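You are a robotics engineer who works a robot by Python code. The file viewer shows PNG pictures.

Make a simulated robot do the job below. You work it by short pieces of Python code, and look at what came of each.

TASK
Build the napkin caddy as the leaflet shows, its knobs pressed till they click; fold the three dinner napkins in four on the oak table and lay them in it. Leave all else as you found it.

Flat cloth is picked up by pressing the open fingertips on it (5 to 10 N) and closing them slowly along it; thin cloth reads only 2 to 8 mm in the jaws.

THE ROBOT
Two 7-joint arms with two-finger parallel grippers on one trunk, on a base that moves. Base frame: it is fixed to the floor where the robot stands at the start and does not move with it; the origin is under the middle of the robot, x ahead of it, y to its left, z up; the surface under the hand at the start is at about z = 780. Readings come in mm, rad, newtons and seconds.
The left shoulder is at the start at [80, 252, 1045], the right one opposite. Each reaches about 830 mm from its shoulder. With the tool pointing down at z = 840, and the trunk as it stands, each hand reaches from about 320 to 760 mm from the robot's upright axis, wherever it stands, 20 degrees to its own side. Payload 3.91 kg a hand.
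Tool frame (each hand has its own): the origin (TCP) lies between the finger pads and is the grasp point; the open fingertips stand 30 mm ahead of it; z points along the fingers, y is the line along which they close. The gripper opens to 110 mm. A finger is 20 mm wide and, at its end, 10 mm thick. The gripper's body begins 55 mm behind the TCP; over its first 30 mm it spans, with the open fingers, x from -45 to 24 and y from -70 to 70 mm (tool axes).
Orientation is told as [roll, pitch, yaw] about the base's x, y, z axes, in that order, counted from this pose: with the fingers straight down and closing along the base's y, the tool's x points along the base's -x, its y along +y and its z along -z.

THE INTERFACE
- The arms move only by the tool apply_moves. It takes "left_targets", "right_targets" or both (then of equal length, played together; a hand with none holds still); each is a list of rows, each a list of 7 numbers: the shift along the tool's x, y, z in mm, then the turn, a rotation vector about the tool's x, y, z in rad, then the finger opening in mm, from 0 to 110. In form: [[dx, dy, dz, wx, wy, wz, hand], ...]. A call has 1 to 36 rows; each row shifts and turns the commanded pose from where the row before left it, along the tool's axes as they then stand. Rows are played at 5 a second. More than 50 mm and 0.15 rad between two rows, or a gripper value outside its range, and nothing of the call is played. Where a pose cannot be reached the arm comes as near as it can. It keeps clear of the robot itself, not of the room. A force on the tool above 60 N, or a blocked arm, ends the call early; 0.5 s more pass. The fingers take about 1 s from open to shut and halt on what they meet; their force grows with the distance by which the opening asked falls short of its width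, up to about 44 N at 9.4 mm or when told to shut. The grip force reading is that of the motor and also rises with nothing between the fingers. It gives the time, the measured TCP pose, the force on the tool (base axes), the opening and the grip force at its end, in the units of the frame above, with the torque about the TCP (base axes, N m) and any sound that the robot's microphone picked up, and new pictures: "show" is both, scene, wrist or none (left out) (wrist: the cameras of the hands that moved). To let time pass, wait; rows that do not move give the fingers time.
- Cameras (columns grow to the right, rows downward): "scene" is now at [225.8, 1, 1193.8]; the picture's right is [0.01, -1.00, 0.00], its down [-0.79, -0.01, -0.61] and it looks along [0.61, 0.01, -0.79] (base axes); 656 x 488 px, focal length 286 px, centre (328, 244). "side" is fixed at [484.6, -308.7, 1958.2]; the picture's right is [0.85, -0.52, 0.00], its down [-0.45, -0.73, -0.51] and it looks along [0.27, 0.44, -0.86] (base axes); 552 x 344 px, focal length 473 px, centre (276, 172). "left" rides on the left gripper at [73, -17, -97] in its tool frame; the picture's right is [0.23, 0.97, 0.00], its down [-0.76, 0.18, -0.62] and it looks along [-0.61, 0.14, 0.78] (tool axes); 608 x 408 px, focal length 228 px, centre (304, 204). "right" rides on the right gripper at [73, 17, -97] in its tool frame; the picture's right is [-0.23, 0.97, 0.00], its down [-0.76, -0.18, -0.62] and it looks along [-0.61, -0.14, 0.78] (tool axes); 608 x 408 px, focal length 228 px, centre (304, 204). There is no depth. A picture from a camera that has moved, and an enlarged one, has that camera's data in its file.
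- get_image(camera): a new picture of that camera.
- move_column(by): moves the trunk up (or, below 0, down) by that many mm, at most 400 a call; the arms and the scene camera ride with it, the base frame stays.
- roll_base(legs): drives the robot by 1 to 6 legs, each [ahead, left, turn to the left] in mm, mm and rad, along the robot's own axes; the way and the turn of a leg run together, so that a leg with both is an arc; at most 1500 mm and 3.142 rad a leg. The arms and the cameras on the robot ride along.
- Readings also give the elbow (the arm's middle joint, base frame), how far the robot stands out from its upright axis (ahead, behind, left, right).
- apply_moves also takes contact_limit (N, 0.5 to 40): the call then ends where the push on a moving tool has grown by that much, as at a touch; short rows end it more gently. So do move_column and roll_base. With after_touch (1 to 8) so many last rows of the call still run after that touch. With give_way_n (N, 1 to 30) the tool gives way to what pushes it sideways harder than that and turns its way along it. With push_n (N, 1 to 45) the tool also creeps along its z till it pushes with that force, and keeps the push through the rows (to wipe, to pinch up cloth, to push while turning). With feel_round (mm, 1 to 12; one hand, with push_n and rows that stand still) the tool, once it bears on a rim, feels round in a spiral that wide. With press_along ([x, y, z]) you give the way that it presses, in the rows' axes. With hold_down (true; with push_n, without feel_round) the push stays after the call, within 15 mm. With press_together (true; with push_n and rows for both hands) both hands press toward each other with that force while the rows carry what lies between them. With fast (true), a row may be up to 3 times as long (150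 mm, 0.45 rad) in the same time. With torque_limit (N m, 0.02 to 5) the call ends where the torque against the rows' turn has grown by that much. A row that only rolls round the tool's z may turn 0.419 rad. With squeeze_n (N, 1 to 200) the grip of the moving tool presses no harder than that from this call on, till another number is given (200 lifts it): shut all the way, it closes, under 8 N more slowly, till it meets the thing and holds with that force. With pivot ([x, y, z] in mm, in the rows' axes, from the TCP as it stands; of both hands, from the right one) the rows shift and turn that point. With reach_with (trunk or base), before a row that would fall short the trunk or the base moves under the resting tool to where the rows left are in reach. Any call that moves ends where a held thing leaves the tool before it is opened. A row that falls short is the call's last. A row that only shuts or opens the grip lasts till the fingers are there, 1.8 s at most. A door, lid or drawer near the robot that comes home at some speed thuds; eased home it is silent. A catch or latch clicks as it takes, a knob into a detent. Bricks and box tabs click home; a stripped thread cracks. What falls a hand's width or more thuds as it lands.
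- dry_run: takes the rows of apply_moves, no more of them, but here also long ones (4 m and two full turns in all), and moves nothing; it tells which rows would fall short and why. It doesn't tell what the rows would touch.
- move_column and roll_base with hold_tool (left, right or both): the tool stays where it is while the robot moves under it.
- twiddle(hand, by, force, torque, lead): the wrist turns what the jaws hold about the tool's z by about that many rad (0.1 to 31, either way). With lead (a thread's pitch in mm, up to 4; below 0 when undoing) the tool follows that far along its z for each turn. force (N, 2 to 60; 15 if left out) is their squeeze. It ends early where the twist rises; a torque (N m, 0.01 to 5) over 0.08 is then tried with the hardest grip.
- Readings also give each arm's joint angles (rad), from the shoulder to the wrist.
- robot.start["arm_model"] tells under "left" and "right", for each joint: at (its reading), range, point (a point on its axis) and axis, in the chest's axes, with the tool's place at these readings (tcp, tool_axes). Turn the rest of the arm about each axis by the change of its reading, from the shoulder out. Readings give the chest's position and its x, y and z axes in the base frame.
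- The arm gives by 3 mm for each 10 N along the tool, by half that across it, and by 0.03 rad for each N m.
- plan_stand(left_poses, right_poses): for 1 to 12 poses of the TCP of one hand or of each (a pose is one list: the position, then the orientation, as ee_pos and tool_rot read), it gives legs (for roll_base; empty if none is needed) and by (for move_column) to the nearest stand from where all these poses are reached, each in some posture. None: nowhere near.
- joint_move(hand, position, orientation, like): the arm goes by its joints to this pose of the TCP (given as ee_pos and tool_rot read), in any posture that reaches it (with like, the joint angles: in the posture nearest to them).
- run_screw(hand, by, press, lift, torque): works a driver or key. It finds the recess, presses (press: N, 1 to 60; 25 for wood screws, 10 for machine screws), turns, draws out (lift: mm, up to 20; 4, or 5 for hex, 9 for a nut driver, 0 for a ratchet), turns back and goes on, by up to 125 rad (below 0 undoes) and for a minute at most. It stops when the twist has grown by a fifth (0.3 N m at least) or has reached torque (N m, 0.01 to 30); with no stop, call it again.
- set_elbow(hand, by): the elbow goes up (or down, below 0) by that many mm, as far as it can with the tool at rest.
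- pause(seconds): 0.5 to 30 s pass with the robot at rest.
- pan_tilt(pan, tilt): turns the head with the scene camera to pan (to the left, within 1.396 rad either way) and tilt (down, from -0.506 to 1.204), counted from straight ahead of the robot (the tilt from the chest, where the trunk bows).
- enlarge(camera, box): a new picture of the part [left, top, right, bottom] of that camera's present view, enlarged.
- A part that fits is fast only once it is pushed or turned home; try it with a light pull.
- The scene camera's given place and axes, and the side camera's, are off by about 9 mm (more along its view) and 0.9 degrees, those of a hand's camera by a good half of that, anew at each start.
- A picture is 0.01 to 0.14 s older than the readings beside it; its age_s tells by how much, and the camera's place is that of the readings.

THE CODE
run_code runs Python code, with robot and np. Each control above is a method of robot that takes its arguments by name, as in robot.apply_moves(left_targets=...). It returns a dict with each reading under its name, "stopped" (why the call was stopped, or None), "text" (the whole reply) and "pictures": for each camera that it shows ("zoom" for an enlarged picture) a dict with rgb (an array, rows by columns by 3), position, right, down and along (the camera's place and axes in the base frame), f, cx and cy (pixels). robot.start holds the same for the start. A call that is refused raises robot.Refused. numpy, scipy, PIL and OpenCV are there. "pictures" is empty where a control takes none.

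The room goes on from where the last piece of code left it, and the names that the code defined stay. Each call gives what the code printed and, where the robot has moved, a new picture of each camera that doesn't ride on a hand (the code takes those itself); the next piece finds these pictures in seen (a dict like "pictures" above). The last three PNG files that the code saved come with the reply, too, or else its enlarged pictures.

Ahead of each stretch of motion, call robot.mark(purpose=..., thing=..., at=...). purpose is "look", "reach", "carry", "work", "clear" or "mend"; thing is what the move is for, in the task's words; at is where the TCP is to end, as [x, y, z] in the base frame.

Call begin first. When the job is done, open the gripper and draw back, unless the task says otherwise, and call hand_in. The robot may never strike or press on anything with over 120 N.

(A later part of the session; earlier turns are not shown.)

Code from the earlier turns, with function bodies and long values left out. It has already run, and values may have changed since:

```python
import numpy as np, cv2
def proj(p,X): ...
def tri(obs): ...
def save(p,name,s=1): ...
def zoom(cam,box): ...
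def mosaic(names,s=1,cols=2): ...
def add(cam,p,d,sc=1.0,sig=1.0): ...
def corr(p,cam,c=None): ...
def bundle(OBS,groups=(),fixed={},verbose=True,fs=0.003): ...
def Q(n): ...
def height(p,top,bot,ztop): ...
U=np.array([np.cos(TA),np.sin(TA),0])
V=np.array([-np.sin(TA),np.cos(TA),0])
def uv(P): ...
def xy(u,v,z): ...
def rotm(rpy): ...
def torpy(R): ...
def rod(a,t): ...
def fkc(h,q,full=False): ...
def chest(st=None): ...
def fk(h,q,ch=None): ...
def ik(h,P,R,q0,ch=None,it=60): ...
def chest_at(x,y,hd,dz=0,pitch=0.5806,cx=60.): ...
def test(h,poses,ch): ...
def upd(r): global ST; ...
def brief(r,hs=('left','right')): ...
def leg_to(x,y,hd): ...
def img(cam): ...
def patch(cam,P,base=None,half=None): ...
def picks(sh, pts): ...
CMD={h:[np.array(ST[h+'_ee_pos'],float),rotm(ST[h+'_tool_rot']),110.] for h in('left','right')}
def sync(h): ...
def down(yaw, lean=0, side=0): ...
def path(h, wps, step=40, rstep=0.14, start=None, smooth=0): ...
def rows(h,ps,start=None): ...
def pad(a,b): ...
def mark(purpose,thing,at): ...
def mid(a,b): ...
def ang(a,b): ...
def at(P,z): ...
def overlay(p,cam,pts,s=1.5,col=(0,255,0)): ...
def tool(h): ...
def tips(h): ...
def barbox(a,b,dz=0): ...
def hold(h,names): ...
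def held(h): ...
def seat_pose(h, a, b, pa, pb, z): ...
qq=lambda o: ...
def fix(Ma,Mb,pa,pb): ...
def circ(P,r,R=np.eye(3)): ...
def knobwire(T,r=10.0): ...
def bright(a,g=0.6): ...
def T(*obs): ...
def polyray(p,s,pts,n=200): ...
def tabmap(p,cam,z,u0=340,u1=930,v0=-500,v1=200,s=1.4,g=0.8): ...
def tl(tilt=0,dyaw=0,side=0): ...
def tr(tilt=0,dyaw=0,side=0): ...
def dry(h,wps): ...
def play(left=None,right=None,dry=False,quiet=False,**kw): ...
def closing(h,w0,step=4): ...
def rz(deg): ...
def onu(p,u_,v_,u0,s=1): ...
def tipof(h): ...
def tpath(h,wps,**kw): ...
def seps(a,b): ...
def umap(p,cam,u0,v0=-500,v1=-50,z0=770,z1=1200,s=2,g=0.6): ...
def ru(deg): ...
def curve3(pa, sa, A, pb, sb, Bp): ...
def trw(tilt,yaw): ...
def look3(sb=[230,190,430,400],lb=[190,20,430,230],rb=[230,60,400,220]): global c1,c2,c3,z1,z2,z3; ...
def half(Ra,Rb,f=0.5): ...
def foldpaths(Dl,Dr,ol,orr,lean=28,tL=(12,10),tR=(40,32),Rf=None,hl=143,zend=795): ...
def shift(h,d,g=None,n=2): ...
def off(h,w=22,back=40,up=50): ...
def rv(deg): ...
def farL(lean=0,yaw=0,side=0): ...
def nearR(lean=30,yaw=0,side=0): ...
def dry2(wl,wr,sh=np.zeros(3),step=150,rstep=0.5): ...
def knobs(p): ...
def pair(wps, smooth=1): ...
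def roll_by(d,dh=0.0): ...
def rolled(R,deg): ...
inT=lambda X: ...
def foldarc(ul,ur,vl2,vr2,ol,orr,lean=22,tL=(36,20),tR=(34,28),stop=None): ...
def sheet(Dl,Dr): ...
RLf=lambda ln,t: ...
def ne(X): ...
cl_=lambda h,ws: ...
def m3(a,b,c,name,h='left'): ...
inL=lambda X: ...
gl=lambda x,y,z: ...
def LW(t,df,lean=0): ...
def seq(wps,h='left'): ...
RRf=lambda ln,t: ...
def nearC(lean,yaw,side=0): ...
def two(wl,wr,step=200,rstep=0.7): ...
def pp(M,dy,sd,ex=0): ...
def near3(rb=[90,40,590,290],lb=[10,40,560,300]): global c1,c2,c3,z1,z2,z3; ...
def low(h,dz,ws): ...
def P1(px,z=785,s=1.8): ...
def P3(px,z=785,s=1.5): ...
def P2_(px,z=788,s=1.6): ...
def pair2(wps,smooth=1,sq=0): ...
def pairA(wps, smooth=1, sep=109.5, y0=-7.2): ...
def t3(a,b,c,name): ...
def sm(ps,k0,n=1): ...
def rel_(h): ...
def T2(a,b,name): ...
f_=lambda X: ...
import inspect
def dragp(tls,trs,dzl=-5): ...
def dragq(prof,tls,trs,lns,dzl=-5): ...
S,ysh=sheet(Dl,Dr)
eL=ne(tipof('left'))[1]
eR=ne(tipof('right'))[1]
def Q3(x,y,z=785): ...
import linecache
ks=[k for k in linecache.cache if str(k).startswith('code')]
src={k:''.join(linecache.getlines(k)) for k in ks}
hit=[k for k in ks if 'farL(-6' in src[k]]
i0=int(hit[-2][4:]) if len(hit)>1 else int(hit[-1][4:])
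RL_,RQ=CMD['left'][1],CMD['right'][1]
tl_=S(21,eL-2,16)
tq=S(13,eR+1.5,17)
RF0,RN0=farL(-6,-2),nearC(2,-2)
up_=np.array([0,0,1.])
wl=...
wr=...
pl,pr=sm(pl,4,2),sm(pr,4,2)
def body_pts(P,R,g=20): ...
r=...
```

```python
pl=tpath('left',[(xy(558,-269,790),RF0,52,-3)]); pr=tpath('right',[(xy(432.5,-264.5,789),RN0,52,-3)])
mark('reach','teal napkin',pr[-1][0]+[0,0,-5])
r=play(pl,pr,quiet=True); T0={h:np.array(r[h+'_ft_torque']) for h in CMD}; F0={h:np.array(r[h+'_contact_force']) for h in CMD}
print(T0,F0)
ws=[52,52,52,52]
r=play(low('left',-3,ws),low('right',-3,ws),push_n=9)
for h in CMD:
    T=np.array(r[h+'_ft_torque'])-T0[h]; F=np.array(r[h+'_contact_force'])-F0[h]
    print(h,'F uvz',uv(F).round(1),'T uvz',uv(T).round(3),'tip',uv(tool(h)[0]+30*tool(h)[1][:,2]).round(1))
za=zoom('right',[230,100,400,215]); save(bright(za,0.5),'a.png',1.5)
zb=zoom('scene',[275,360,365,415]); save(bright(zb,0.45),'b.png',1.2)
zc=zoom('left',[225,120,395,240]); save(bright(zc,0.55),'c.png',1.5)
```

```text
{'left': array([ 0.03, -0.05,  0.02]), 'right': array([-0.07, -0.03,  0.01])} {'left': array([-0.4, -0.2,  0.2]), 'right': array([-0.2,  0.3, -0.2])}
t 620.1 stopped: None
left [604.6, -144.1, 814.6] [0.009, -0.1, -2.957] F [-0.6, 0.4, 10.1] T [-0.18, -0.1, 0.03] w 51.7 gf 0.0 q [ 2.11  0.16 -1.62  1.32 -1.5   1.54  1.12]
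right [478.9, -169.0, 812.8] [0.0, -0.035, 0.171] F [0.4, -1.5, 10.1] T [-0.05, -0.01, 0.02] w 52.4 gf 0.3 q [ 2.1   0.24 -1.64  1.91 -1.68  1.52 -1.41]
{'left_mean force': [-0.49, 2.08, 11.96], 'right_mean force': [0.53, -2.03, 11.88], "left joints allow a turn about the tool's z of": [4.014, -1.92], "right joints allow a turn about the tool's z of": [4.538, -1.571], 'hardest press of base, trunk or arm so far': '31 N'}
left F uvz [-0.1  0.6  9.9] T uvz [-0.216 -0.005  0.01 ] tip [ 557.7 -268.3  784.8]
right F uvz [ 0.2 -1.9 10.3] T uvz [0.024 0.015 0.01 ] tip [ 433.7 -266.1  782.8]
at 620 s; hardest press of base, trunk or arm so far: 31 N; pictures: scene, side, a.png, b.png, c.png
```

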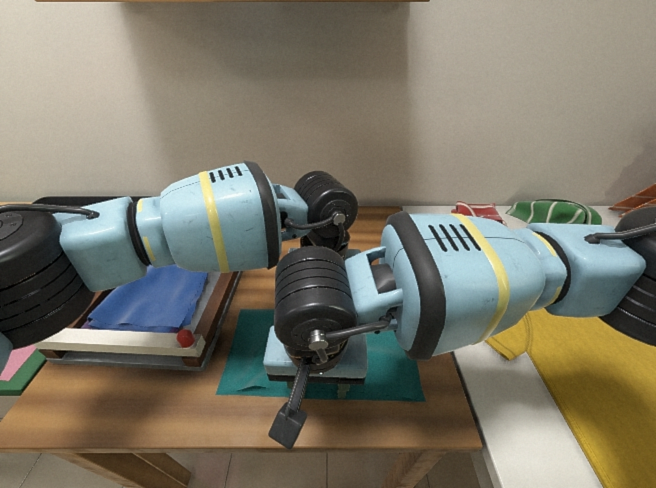

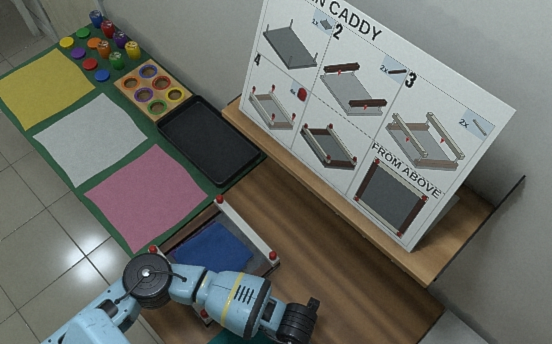

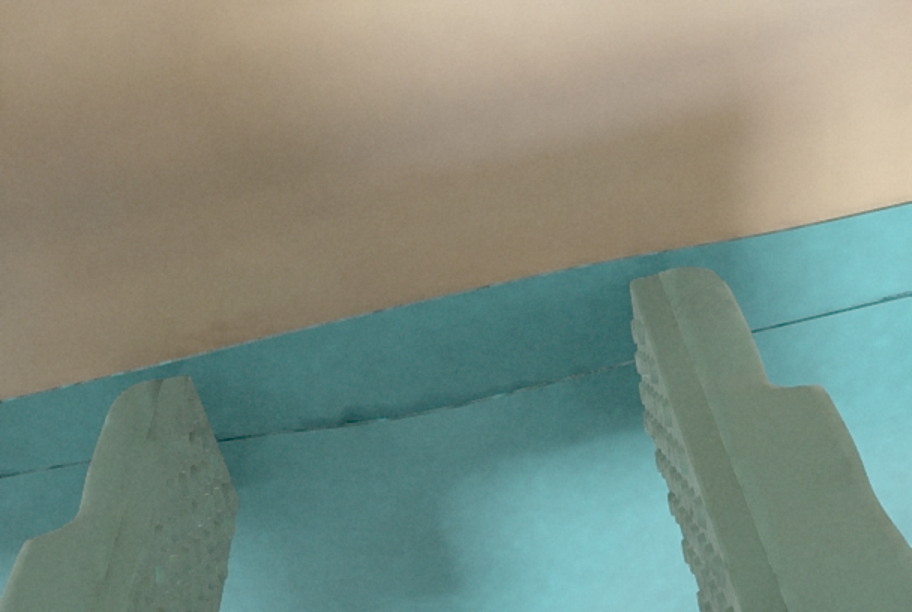

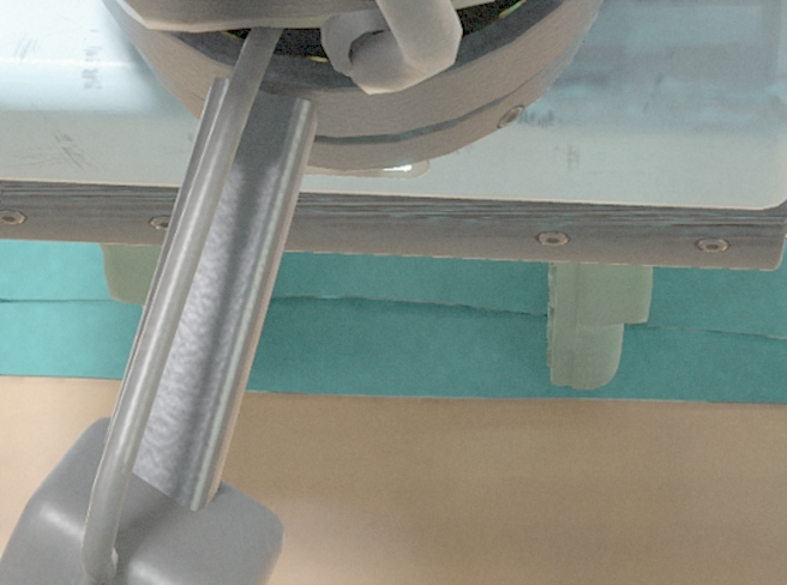

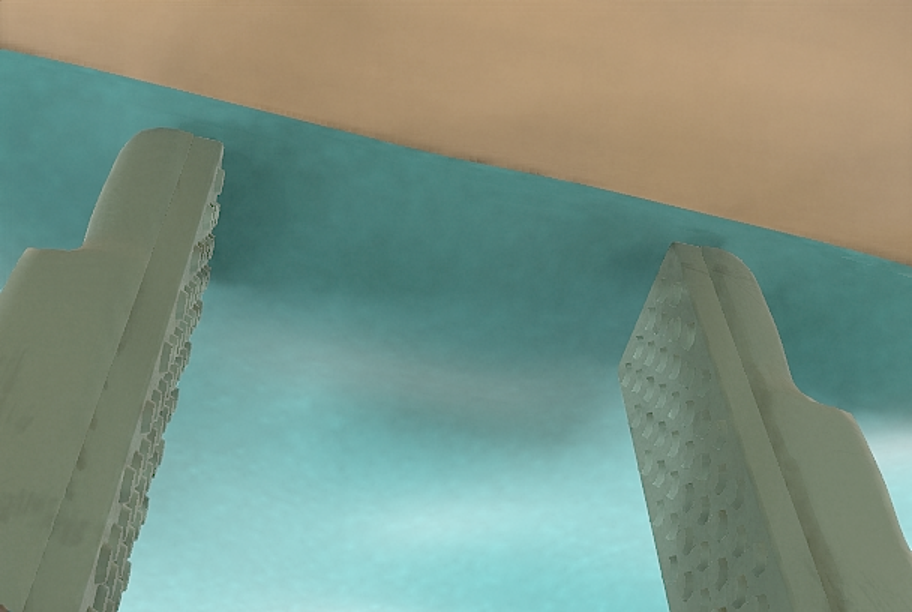

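```python
def cop(r):
    for h in CMD:
        T=np.array(r[h+'_ft_torque'])-T0[h]; F=np.array(r[h+'_contact_force'])-F0[h]; Tu,Fu=uv(T),uv(F)
        print(h,'F',Fu.round(1),'cop v %.1f'%((Tu[0]-0.03*Fu[1])/max(Fu[2],1)*1000),'w',r[h+'_grip_width'],'tip',uv(tool(h)[0]+30*tool(h)[1][:,2]).round(1))
def lev(h,deg,ws):
    t=tipof(h); R=rv(deg)@CMD[h][1]
    return [[t-30*R[:,2],R,float(w)] for w in ws]
r=play(lev('left',-0.85,[52,52,52]),lev('right',0.25,[52,52,52]),push_n=9,quiet=True); cop(r)
```

```text
left F [-0.7  1.3  8.9] cop v -1.7 w 51.7 tip [ 557.8 -268.4  784.8]
right F [-0.1 -1.5  6.7] cop v 12.8 w 52.0 tip [ 433.6 -266.1  782.9]
at 621 s; hardest press of base, trunk or arm so far: 31 N; pictures: scene, side
```

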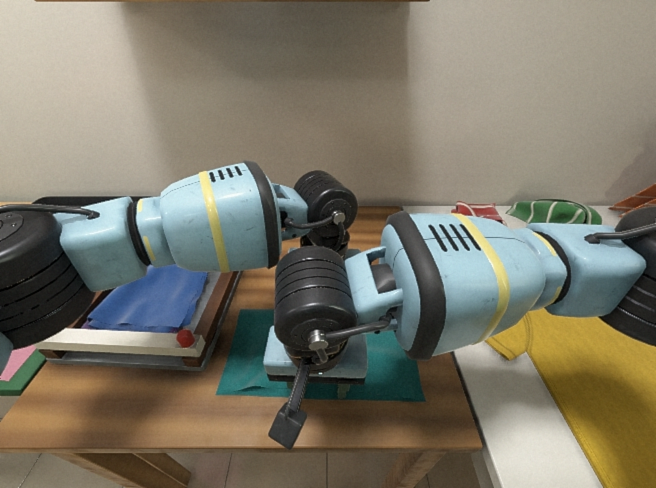

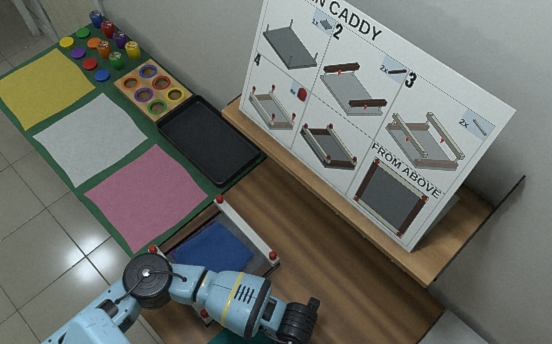

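```python
mark('work','teal napkin',CMD['right'][0])
ws=[52,47,42,37,32]
r=play(lev('left',0,ws),lev('right',0.25,ws),push_n=9,quiet=True); cop(r)
near3([20,20,608,300],[0,20,608,300])
```

```text
left F [ 0.1 -0.3  7.3] cop v 3.7 w 32.3 tip [ 557.2 -268.5  784.8]
right F [-0.1 -1.3 10.2] cop v -13.9 w 32.3 tip [ 433.  -266.4  782.9]
at 628 s; hardest press of base, trunk or arm so far: 31 N; pictures: scene, side, a.png, b.png, c.png
```

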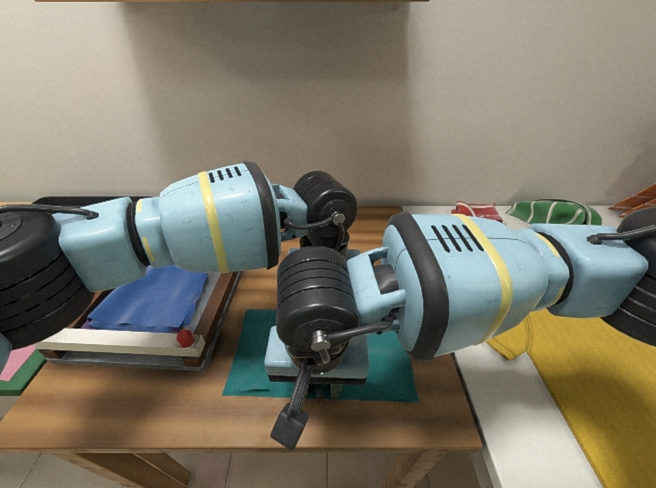

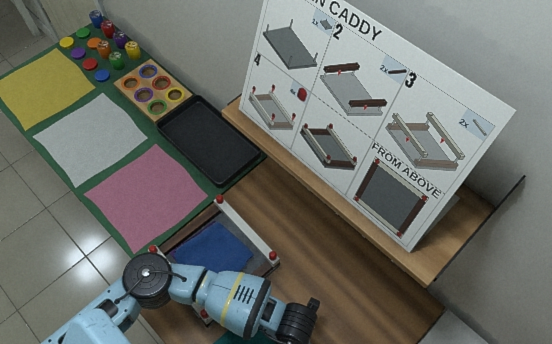

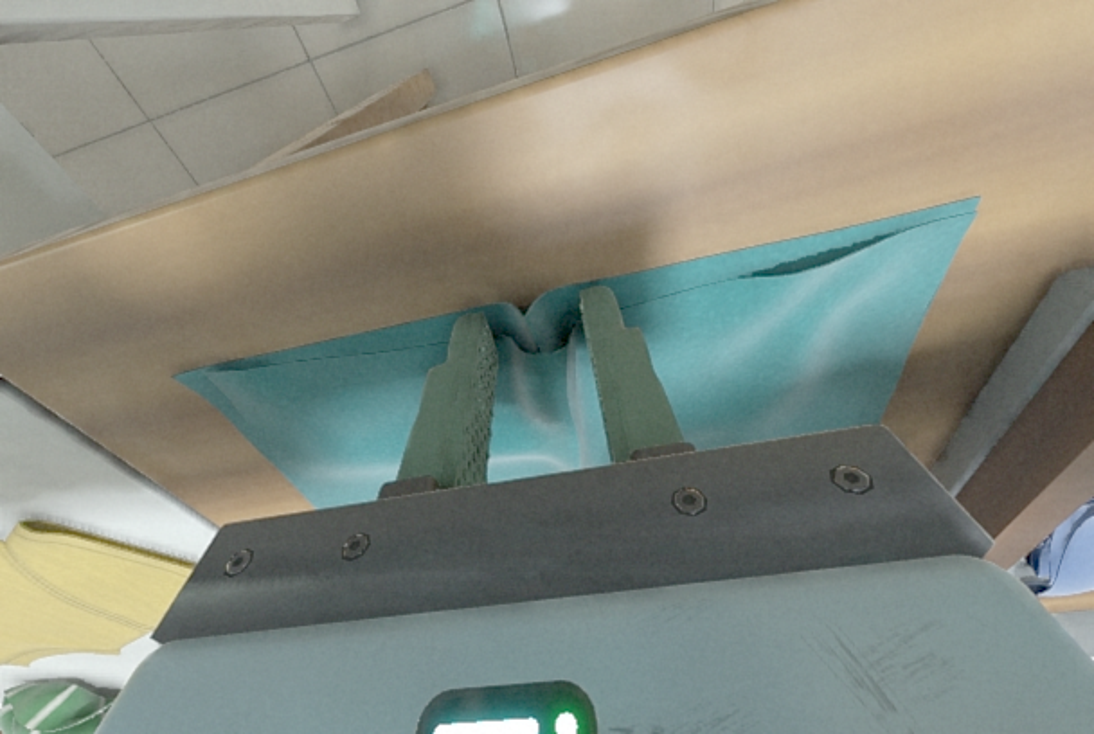

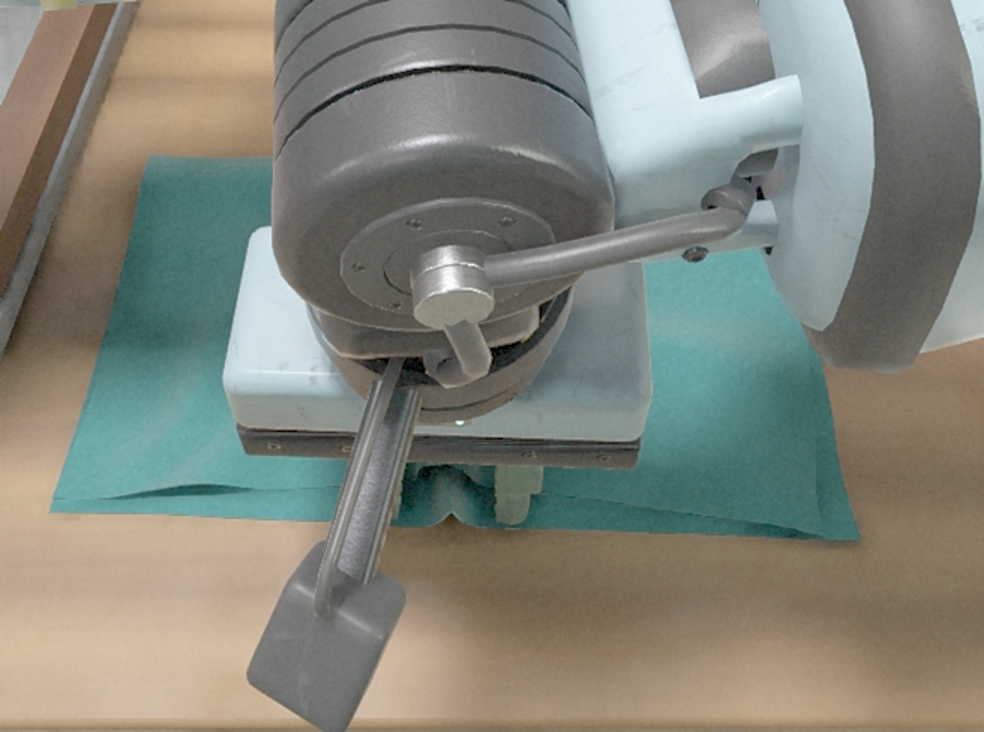

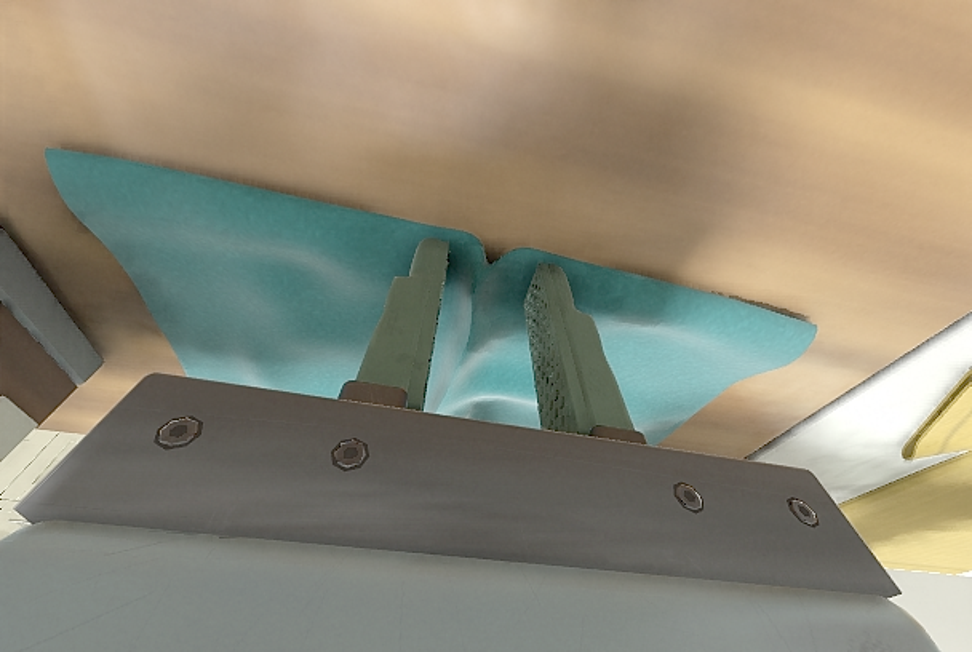

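```python
ws=[32,27,22,17,12]
r=play(lev('left',0,ws),lev('right',-0.22,ws),push_n=9,quiet=True); cop(r)
za=zoom('right',[230,100,400,215]); save(bright(za,0.5),'a.png',1.5)
z3=zoom('scene',[210,280,450,440]); c3=corr(z3,'scene'); save(bright(z3,0.5),'b.png',1.5)
zc=zoom('left',[225,120,395,240]); save(bright(zc,0.55),'c.png',1.5)
```

```text
left F [-0.2 -0.6  9.6] cop v 9.5 w 9.9 tip [ 556.8 -268.5  784.6]
right F [-0.1 -1.5  9.1] cop v 6.7 w 13.3 tip [ 433.3 -265.5  782.9]
at 635 s; hardest press of base, trunk or arm so far: 31 N; pictures: scene, side, a.png, b.png, c.png
```

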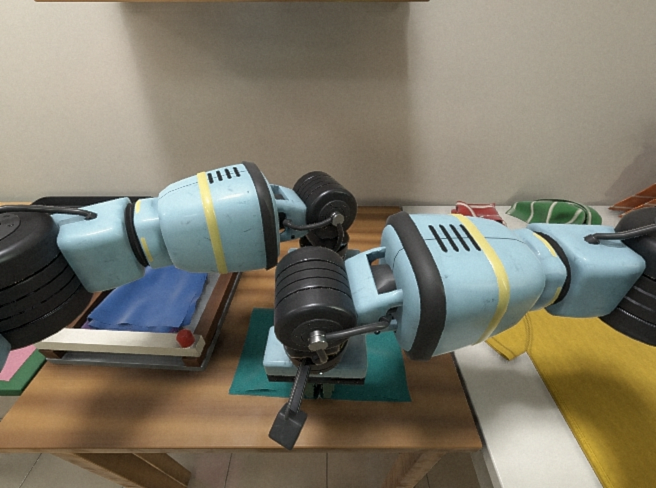

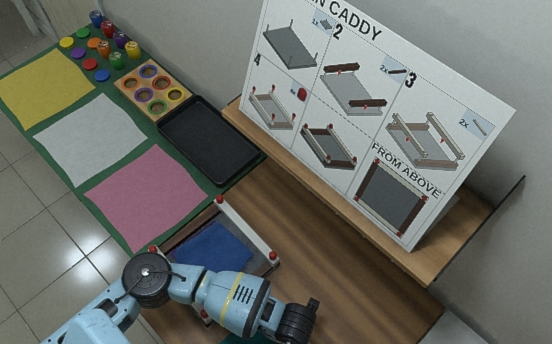

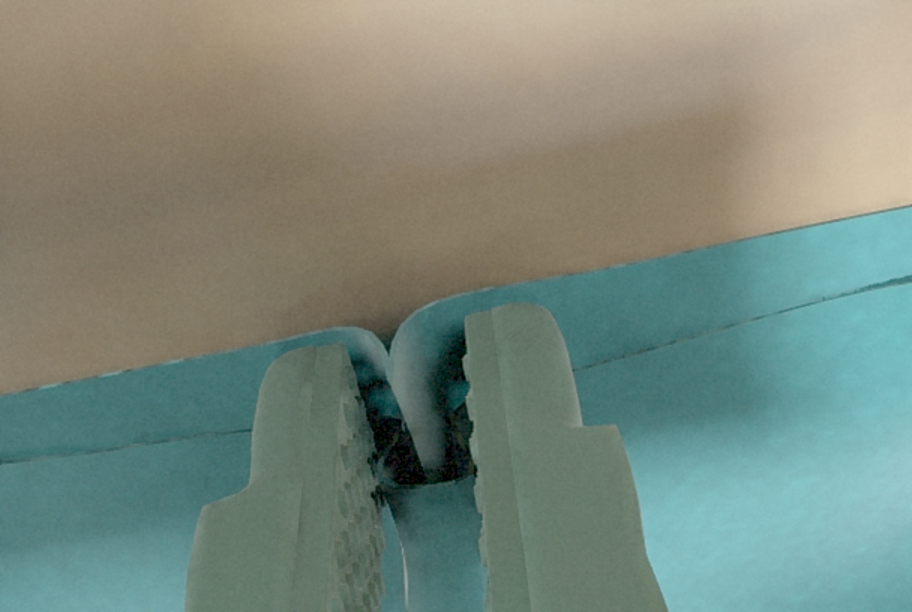

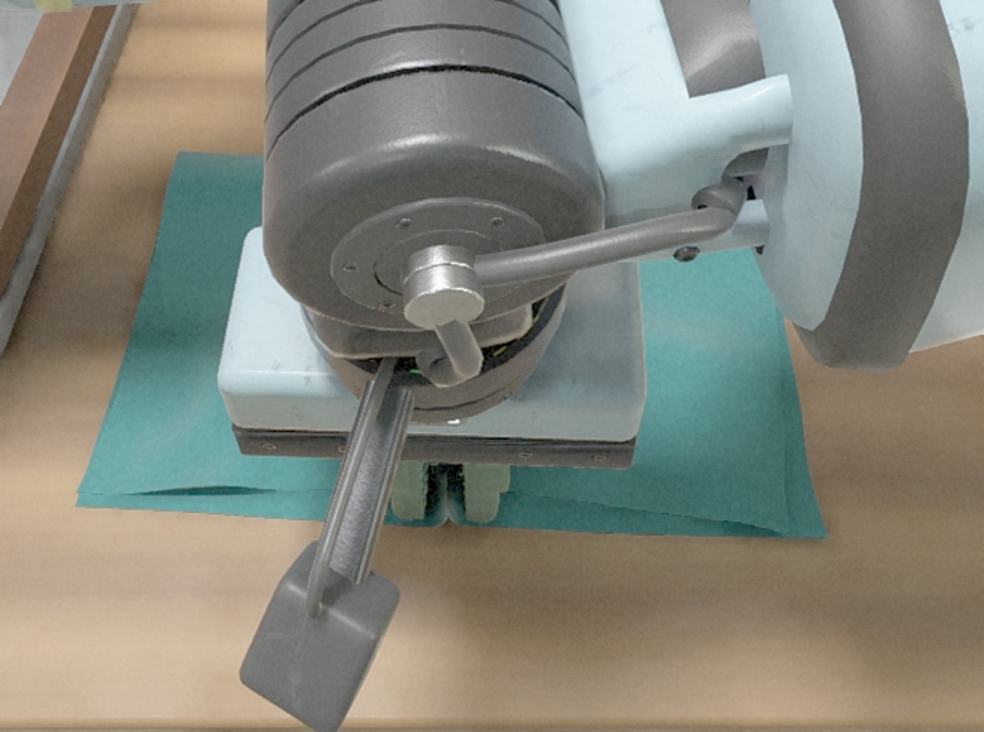

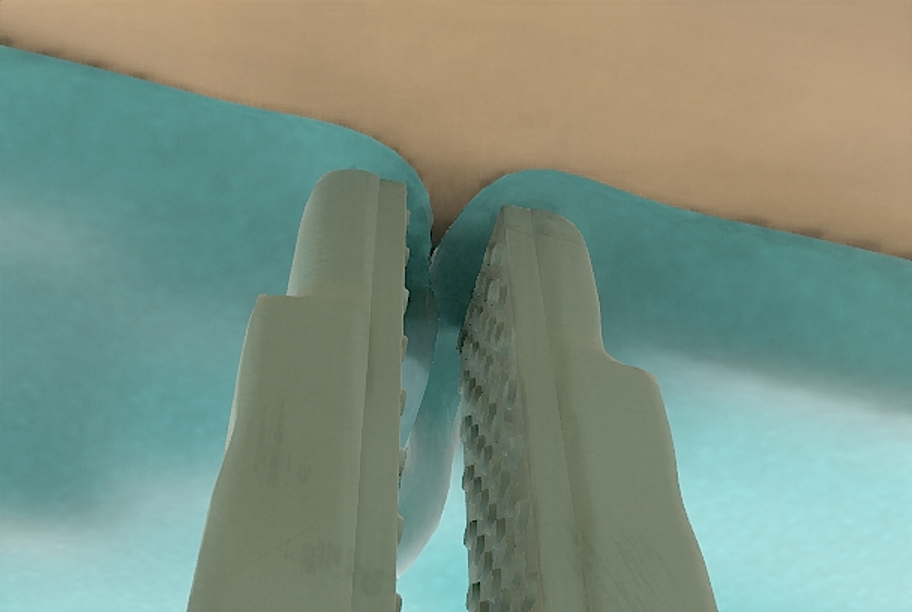

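```python
ws=[0,0,0]
r=play(cl_('left',ws),cl_('right',ws),push_n=9,quiet=True); cop(r)
a_,b_=tipof('left'),tipof('right'); SEP=np.linalg.norm((a_-b_)[:2]); Y0=np.degrees(np.arctan2((a_-b_)@V,(a_-b_)@U)); m0=(a_+b_)/2; print(SEP,Y0,uv(m0))
for uu,lf,ln in ((578,0,2),(570,0,2)):
    W1=[(xy(506,-269,914),-3,0,lf/2,ln/2,5),(xy(uu,-292,919),-3,0,lf,ln,4)]
    W2=[(xy(uu,-268,899),-3,0,lf,ln,2),(xy(uu,-232,872),-3,-1,lf,ln,2),(xy(uu,-194,837),-3,-3,lf,ln,3),(xy(uu,-160,803),-3,-5,lf,ln,3)]
    pl,pr=pairA(W1+W2,sep=SEP,y0=Y0,smooth=0); print(uu); play(pl,pr,dry=True)
za=zoom('right',[230,100,400,215]); save(bright(za,0.5),'a.png',1.5)
z3=zoom('scene',[210,280,450,440]); c3=corr(z3,'scene'); save(bright(z3,0.5),'b.png',1.5)
zc=zoom('left',[225,120,395,240]); save(bright(zc,0.55),'c.png',1.5)
```

```text
left F [0.1 1.6 7.9] cop v -2.7 w 2.0 tip [ 557.4 -268.4  784.9]
right F [ 0.2 -1.6  9.2] cop v 4.5 w 3.4 tip [ 433.2 -265.5  782.8]
124.19037549467963 -1.3894585278550584 [ 495.224 -266.888  783.842]
578
19 rows every row is in reach
570
19 rows every row is in reach
at 641 s; hardest press of base, trunk or arm so far: 31 N; pictures: scene, side, a.png, b.png, c.png
```

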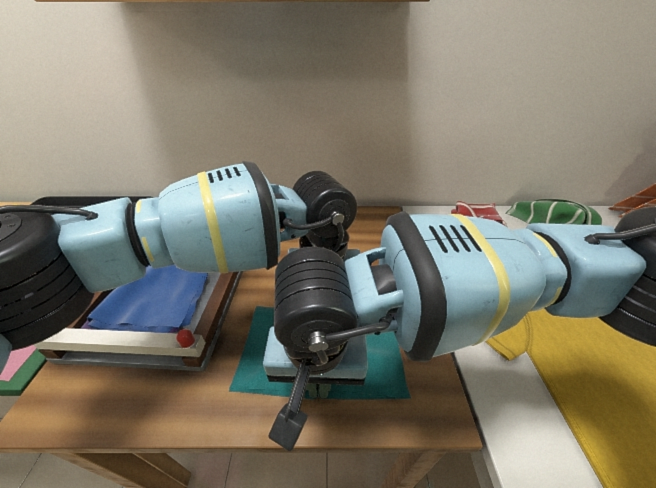

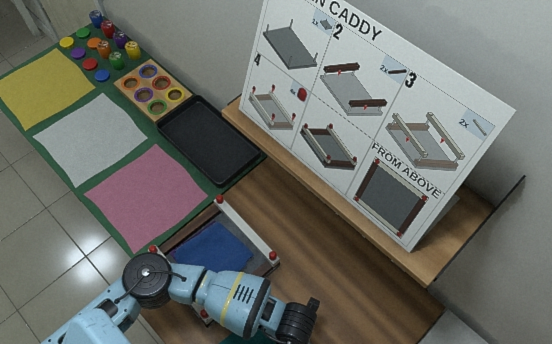

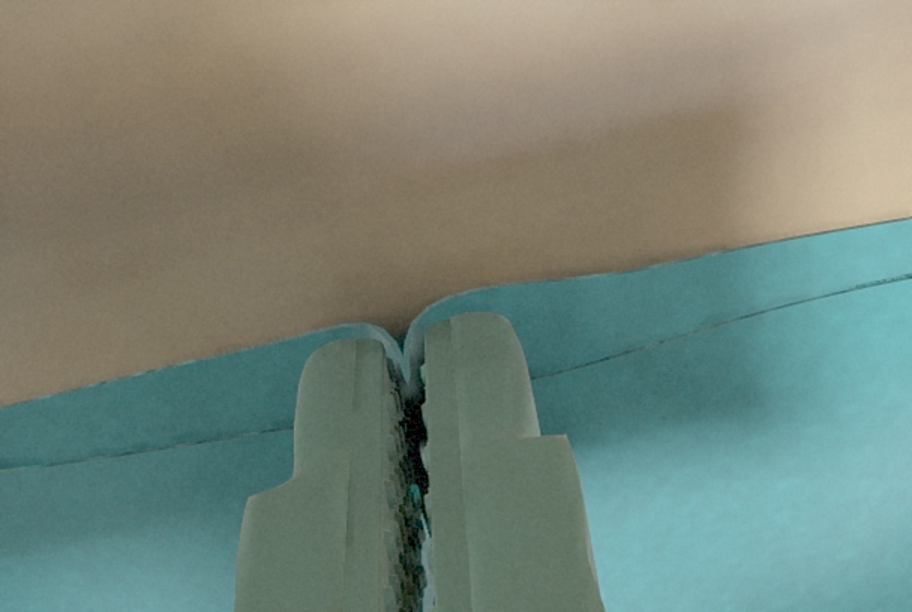

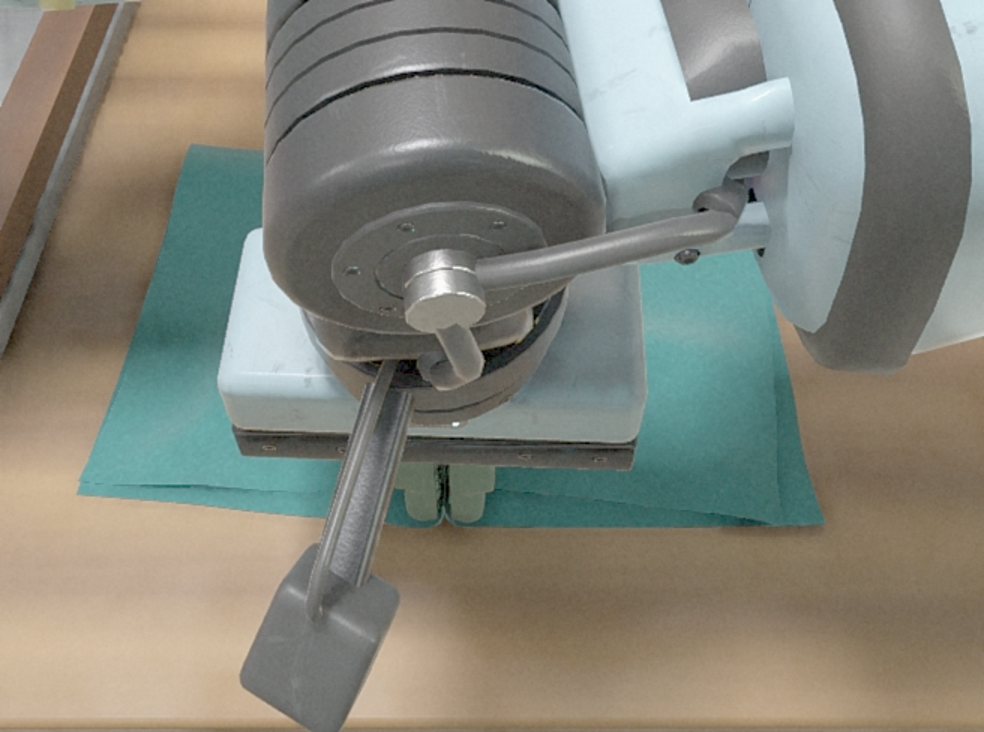

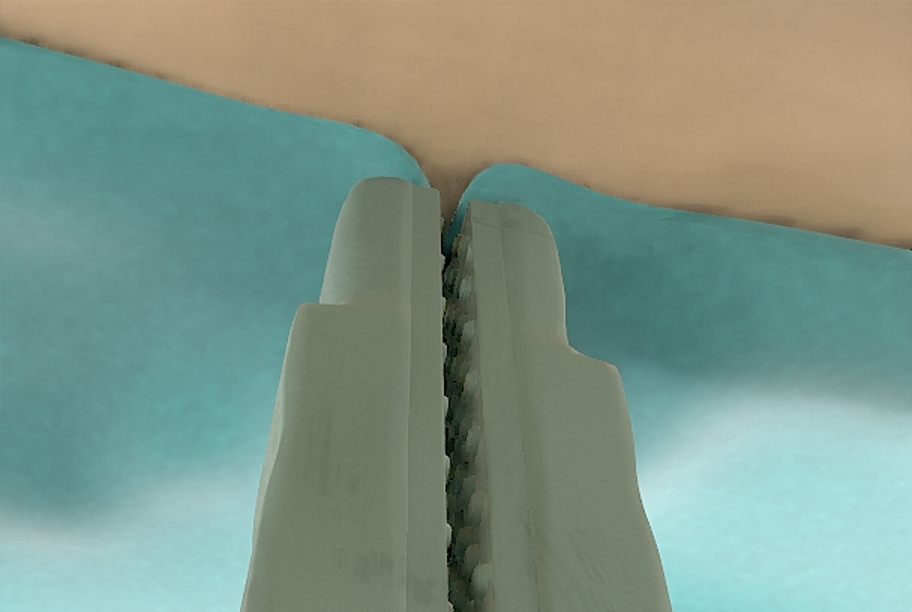

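```python
uu,lf,ln=578,0,2
W1=[(xy(499,-268,922),-2,0,lf/2,ln/2,6),(xy(uu,-294,924),-3,0,lf,ln,4)]
pl,pr=pairA(W1,sep=SEP,y0=Y0,smooth=1); r=play(pl,pr,dry=True)
if 'every row' in r['text']:
    mark('work','teal napkin',pr[-1][0]); r=play(pl,pr)
    for h in ('left','right'):
        P,R=tool(h); print(h,uv(P+30*R[:,2]).round(1),uv(tipof(h)).round(1))
    look3([285,240,395,355],[190,60,390,260],[200,40,440,240])
```

```text
10 rows left hand would fall short: row 10 (row 10: the arm would meet the robot's body; short by 4.0 mm and 0.0 rad; no clear posture reaches the last pose from here; it does with the base 100.0 mm ahead and 0.0 to the left; it does with the tool turned by [0.035, -0.262, 0.0] rad about the base axes; with reach_with the robot looks for a place from which the rows are in reach)
at 641 s; hardest press of base, trunk or arm so far: 31 N; pictures: scene, side
```

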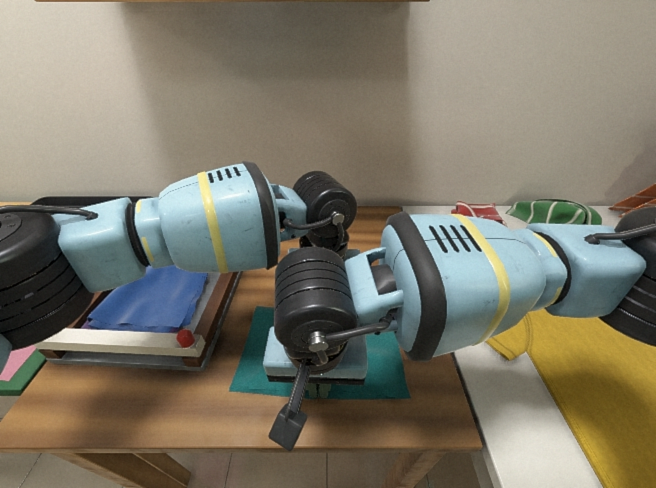

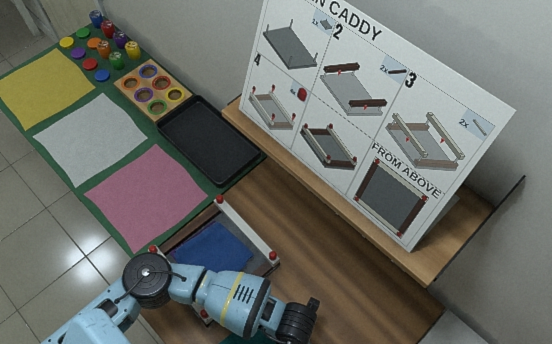

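```python
uu,lf,ln=568,0,2
W1=[(xy(499,-268,922),-2,0,lf/2,ln/2,6),(xy(uu,-290,924),-3,0,lf,ln,4)]
pl,pr=pairA(W1,sep=SEP,y0=Y0,smooth=1); r=play(pl,pr,dry=True)
if 'every row' in r['text']:
    mark('work','teal napkin',pr[-1][0]); r=play(pl,pr)
    for h in ('left','right'):
        P,R=tool(h); print(h,uv(P+30*R[:,2]).round(1),uv(tipof(h)).round(1))
    look3([285,240,395,355],[190,60,390,260],[200,40,440,240])
```

```text
10 rows every row is in reach
t 643.5 stopped: None
left [680.7, -153.3, 949.6] [0.002, -0.112, -2.99] F [-0.1, -0.3, 0.2] T [0.04, -0.03, 0.02] w 2.0 gf 11.0 q [ 2.31 -0.15 -1.53  0.63 -1.42  1.79  0.74]
right [554.2, -174.8, 949.0] [0.003, -0.07, 0.143] F [-0.6, 0.1, -0.1] T [-0.03, -0.07, 0.0] w 2.4 gf 44.4 q [ 2.3   0.27 -1.46  1.7  -1.48  1.7  -1.63]
{"left joints allow a turn about the tool's z of": [3.665, -2.269], "right joints allow a turn about the tool's z of": [1.571, -1.222], 'hardest press of base, trunk or arm so far': '31 N'}
left [ 629.8 -293.   919.8] [ 629.8 -293.2  924. ]
right [ 507.1 -287.6  919.1] [ 506.2 -286.8  924. ]
at 645 s; hardest press of base, trunk or arm so far: 31 N; pictures: scene, side, a.png, b.png, c.png
```

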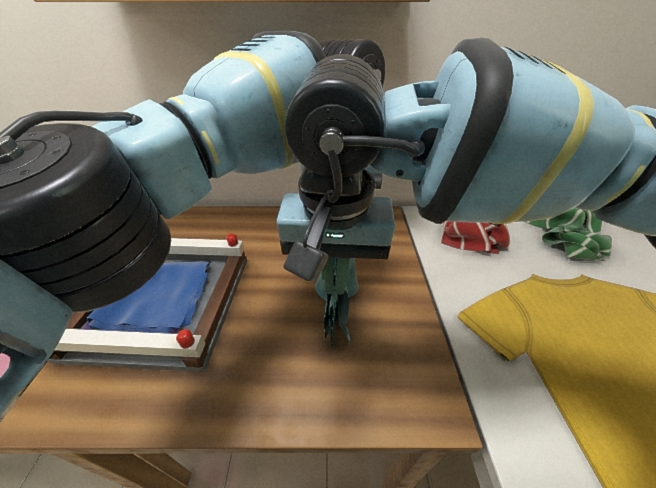

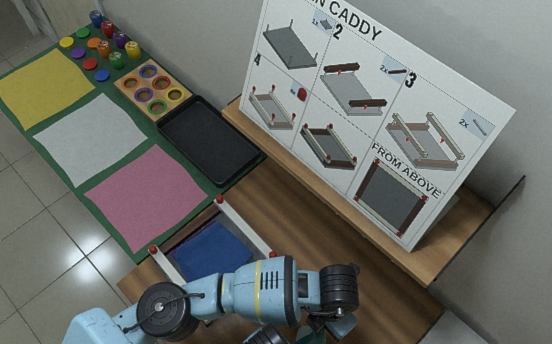

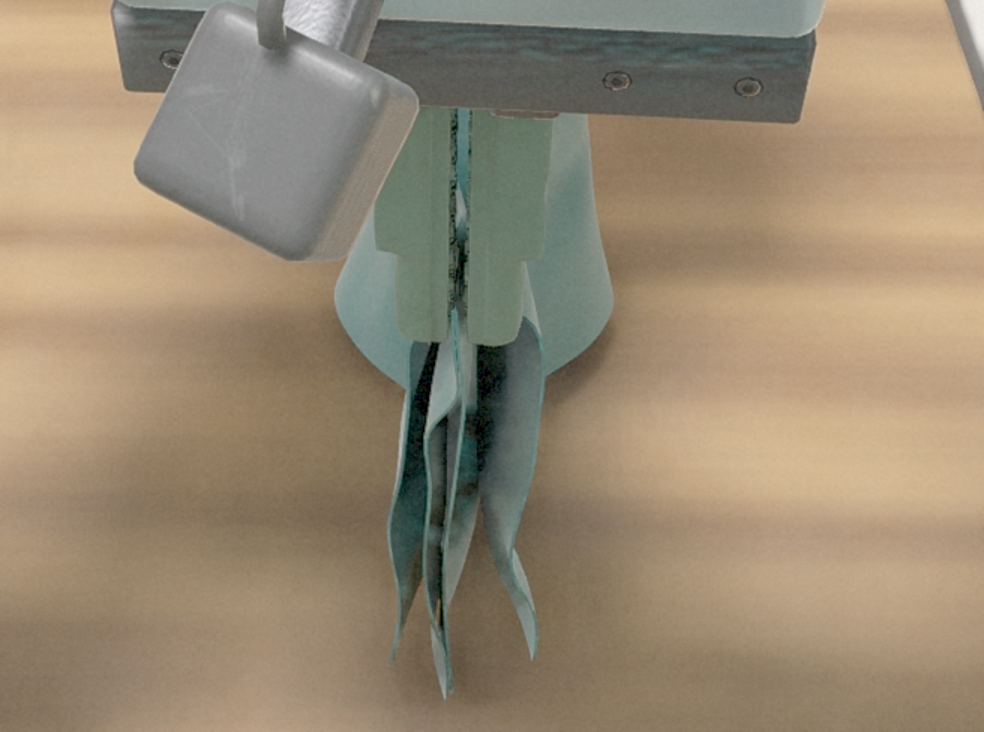

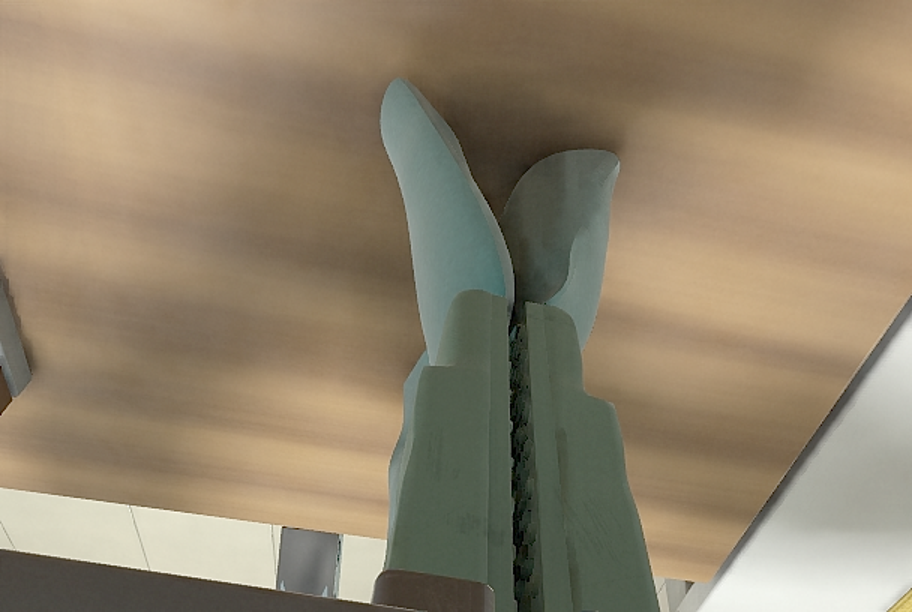

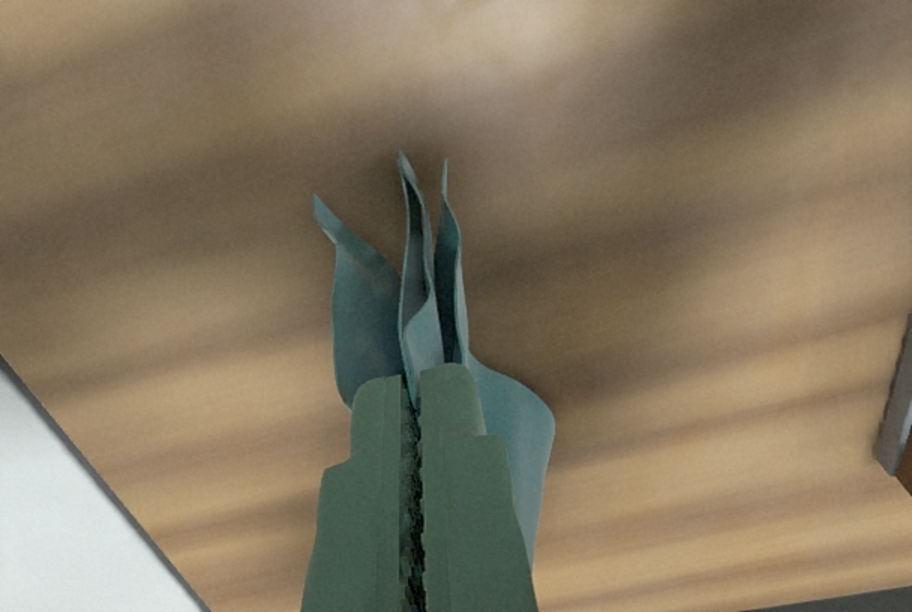

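```python
sync('left'); sync('right')
W2=[(xy(uu,-264,903),-3,0,lf,ln,2),(xy(uu,-228,875),-3,-1,lf,ln,2),(xy(uu,-191,838),-3,-3,lf,ln,3),(xy(uu,-158,803),-3,-5,lf,ln,3)]
pl,pr=pairA(W2,sep=SEP,y0=Y0,smooth=1); r=play(pl,pr,dry=True)
if 'every row' in r['text']:
    mark('work','teal napkin',pr[-1][0]); r=play(pl,pr); print(r['left_elbow'],r['right_elbow'])
    za=zoom('right',[100,60,420,280]); save(bright(za,0.5),'a.png',1.6); ca=corr(za,'right')
    zb=zoom('scene',[220,280,350,375]); save(bright(zb,0.45),'b.png',1.5); cb=corr(zb,'scene')
    zc=zoom('left',[190,80,560,300]); save(bright(zc,0.55),'c.png',1.5); cc=corr(zc,'left')
```

```text
10 rows every row is in reach
t 647.1 stopped: None
left [652.2, -21.4, 832.6] [0.08, -0.096, -2.995] F [-0.5, 0.0, 0.3] T [0.0, -0.07, 0.04] w 2.0 gf 11.5 q [ 2.11  0.33 -1.56  1.16 -1.48  1.57  0.75]
right [524.4, -42.8, 833.4] [-0.082, -0.068, 0.157] F [-0.1, -0.1, 0.0] T [-0.01, -0.02, 0.0] w 2.4 gf 43.8 q [ 2.14 -0.18 -1.63  1.26 -1.64  1.59 -1.64]
{"left joints allow a turn about the tool's z of": [3.665, -2.269], "right joints allow a turn about the tool's z of": [4.712, -1.222], 'hardest press of base, trunk or arm so far': '31 N'}
[398.0, 146.1, 1029.0] [506.0, -338.2, 1038.9]
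at 647 s; hardest press of base, trunk or arm so far: 31 N; pictures: scene, side, a.png, b.png, c.png
```

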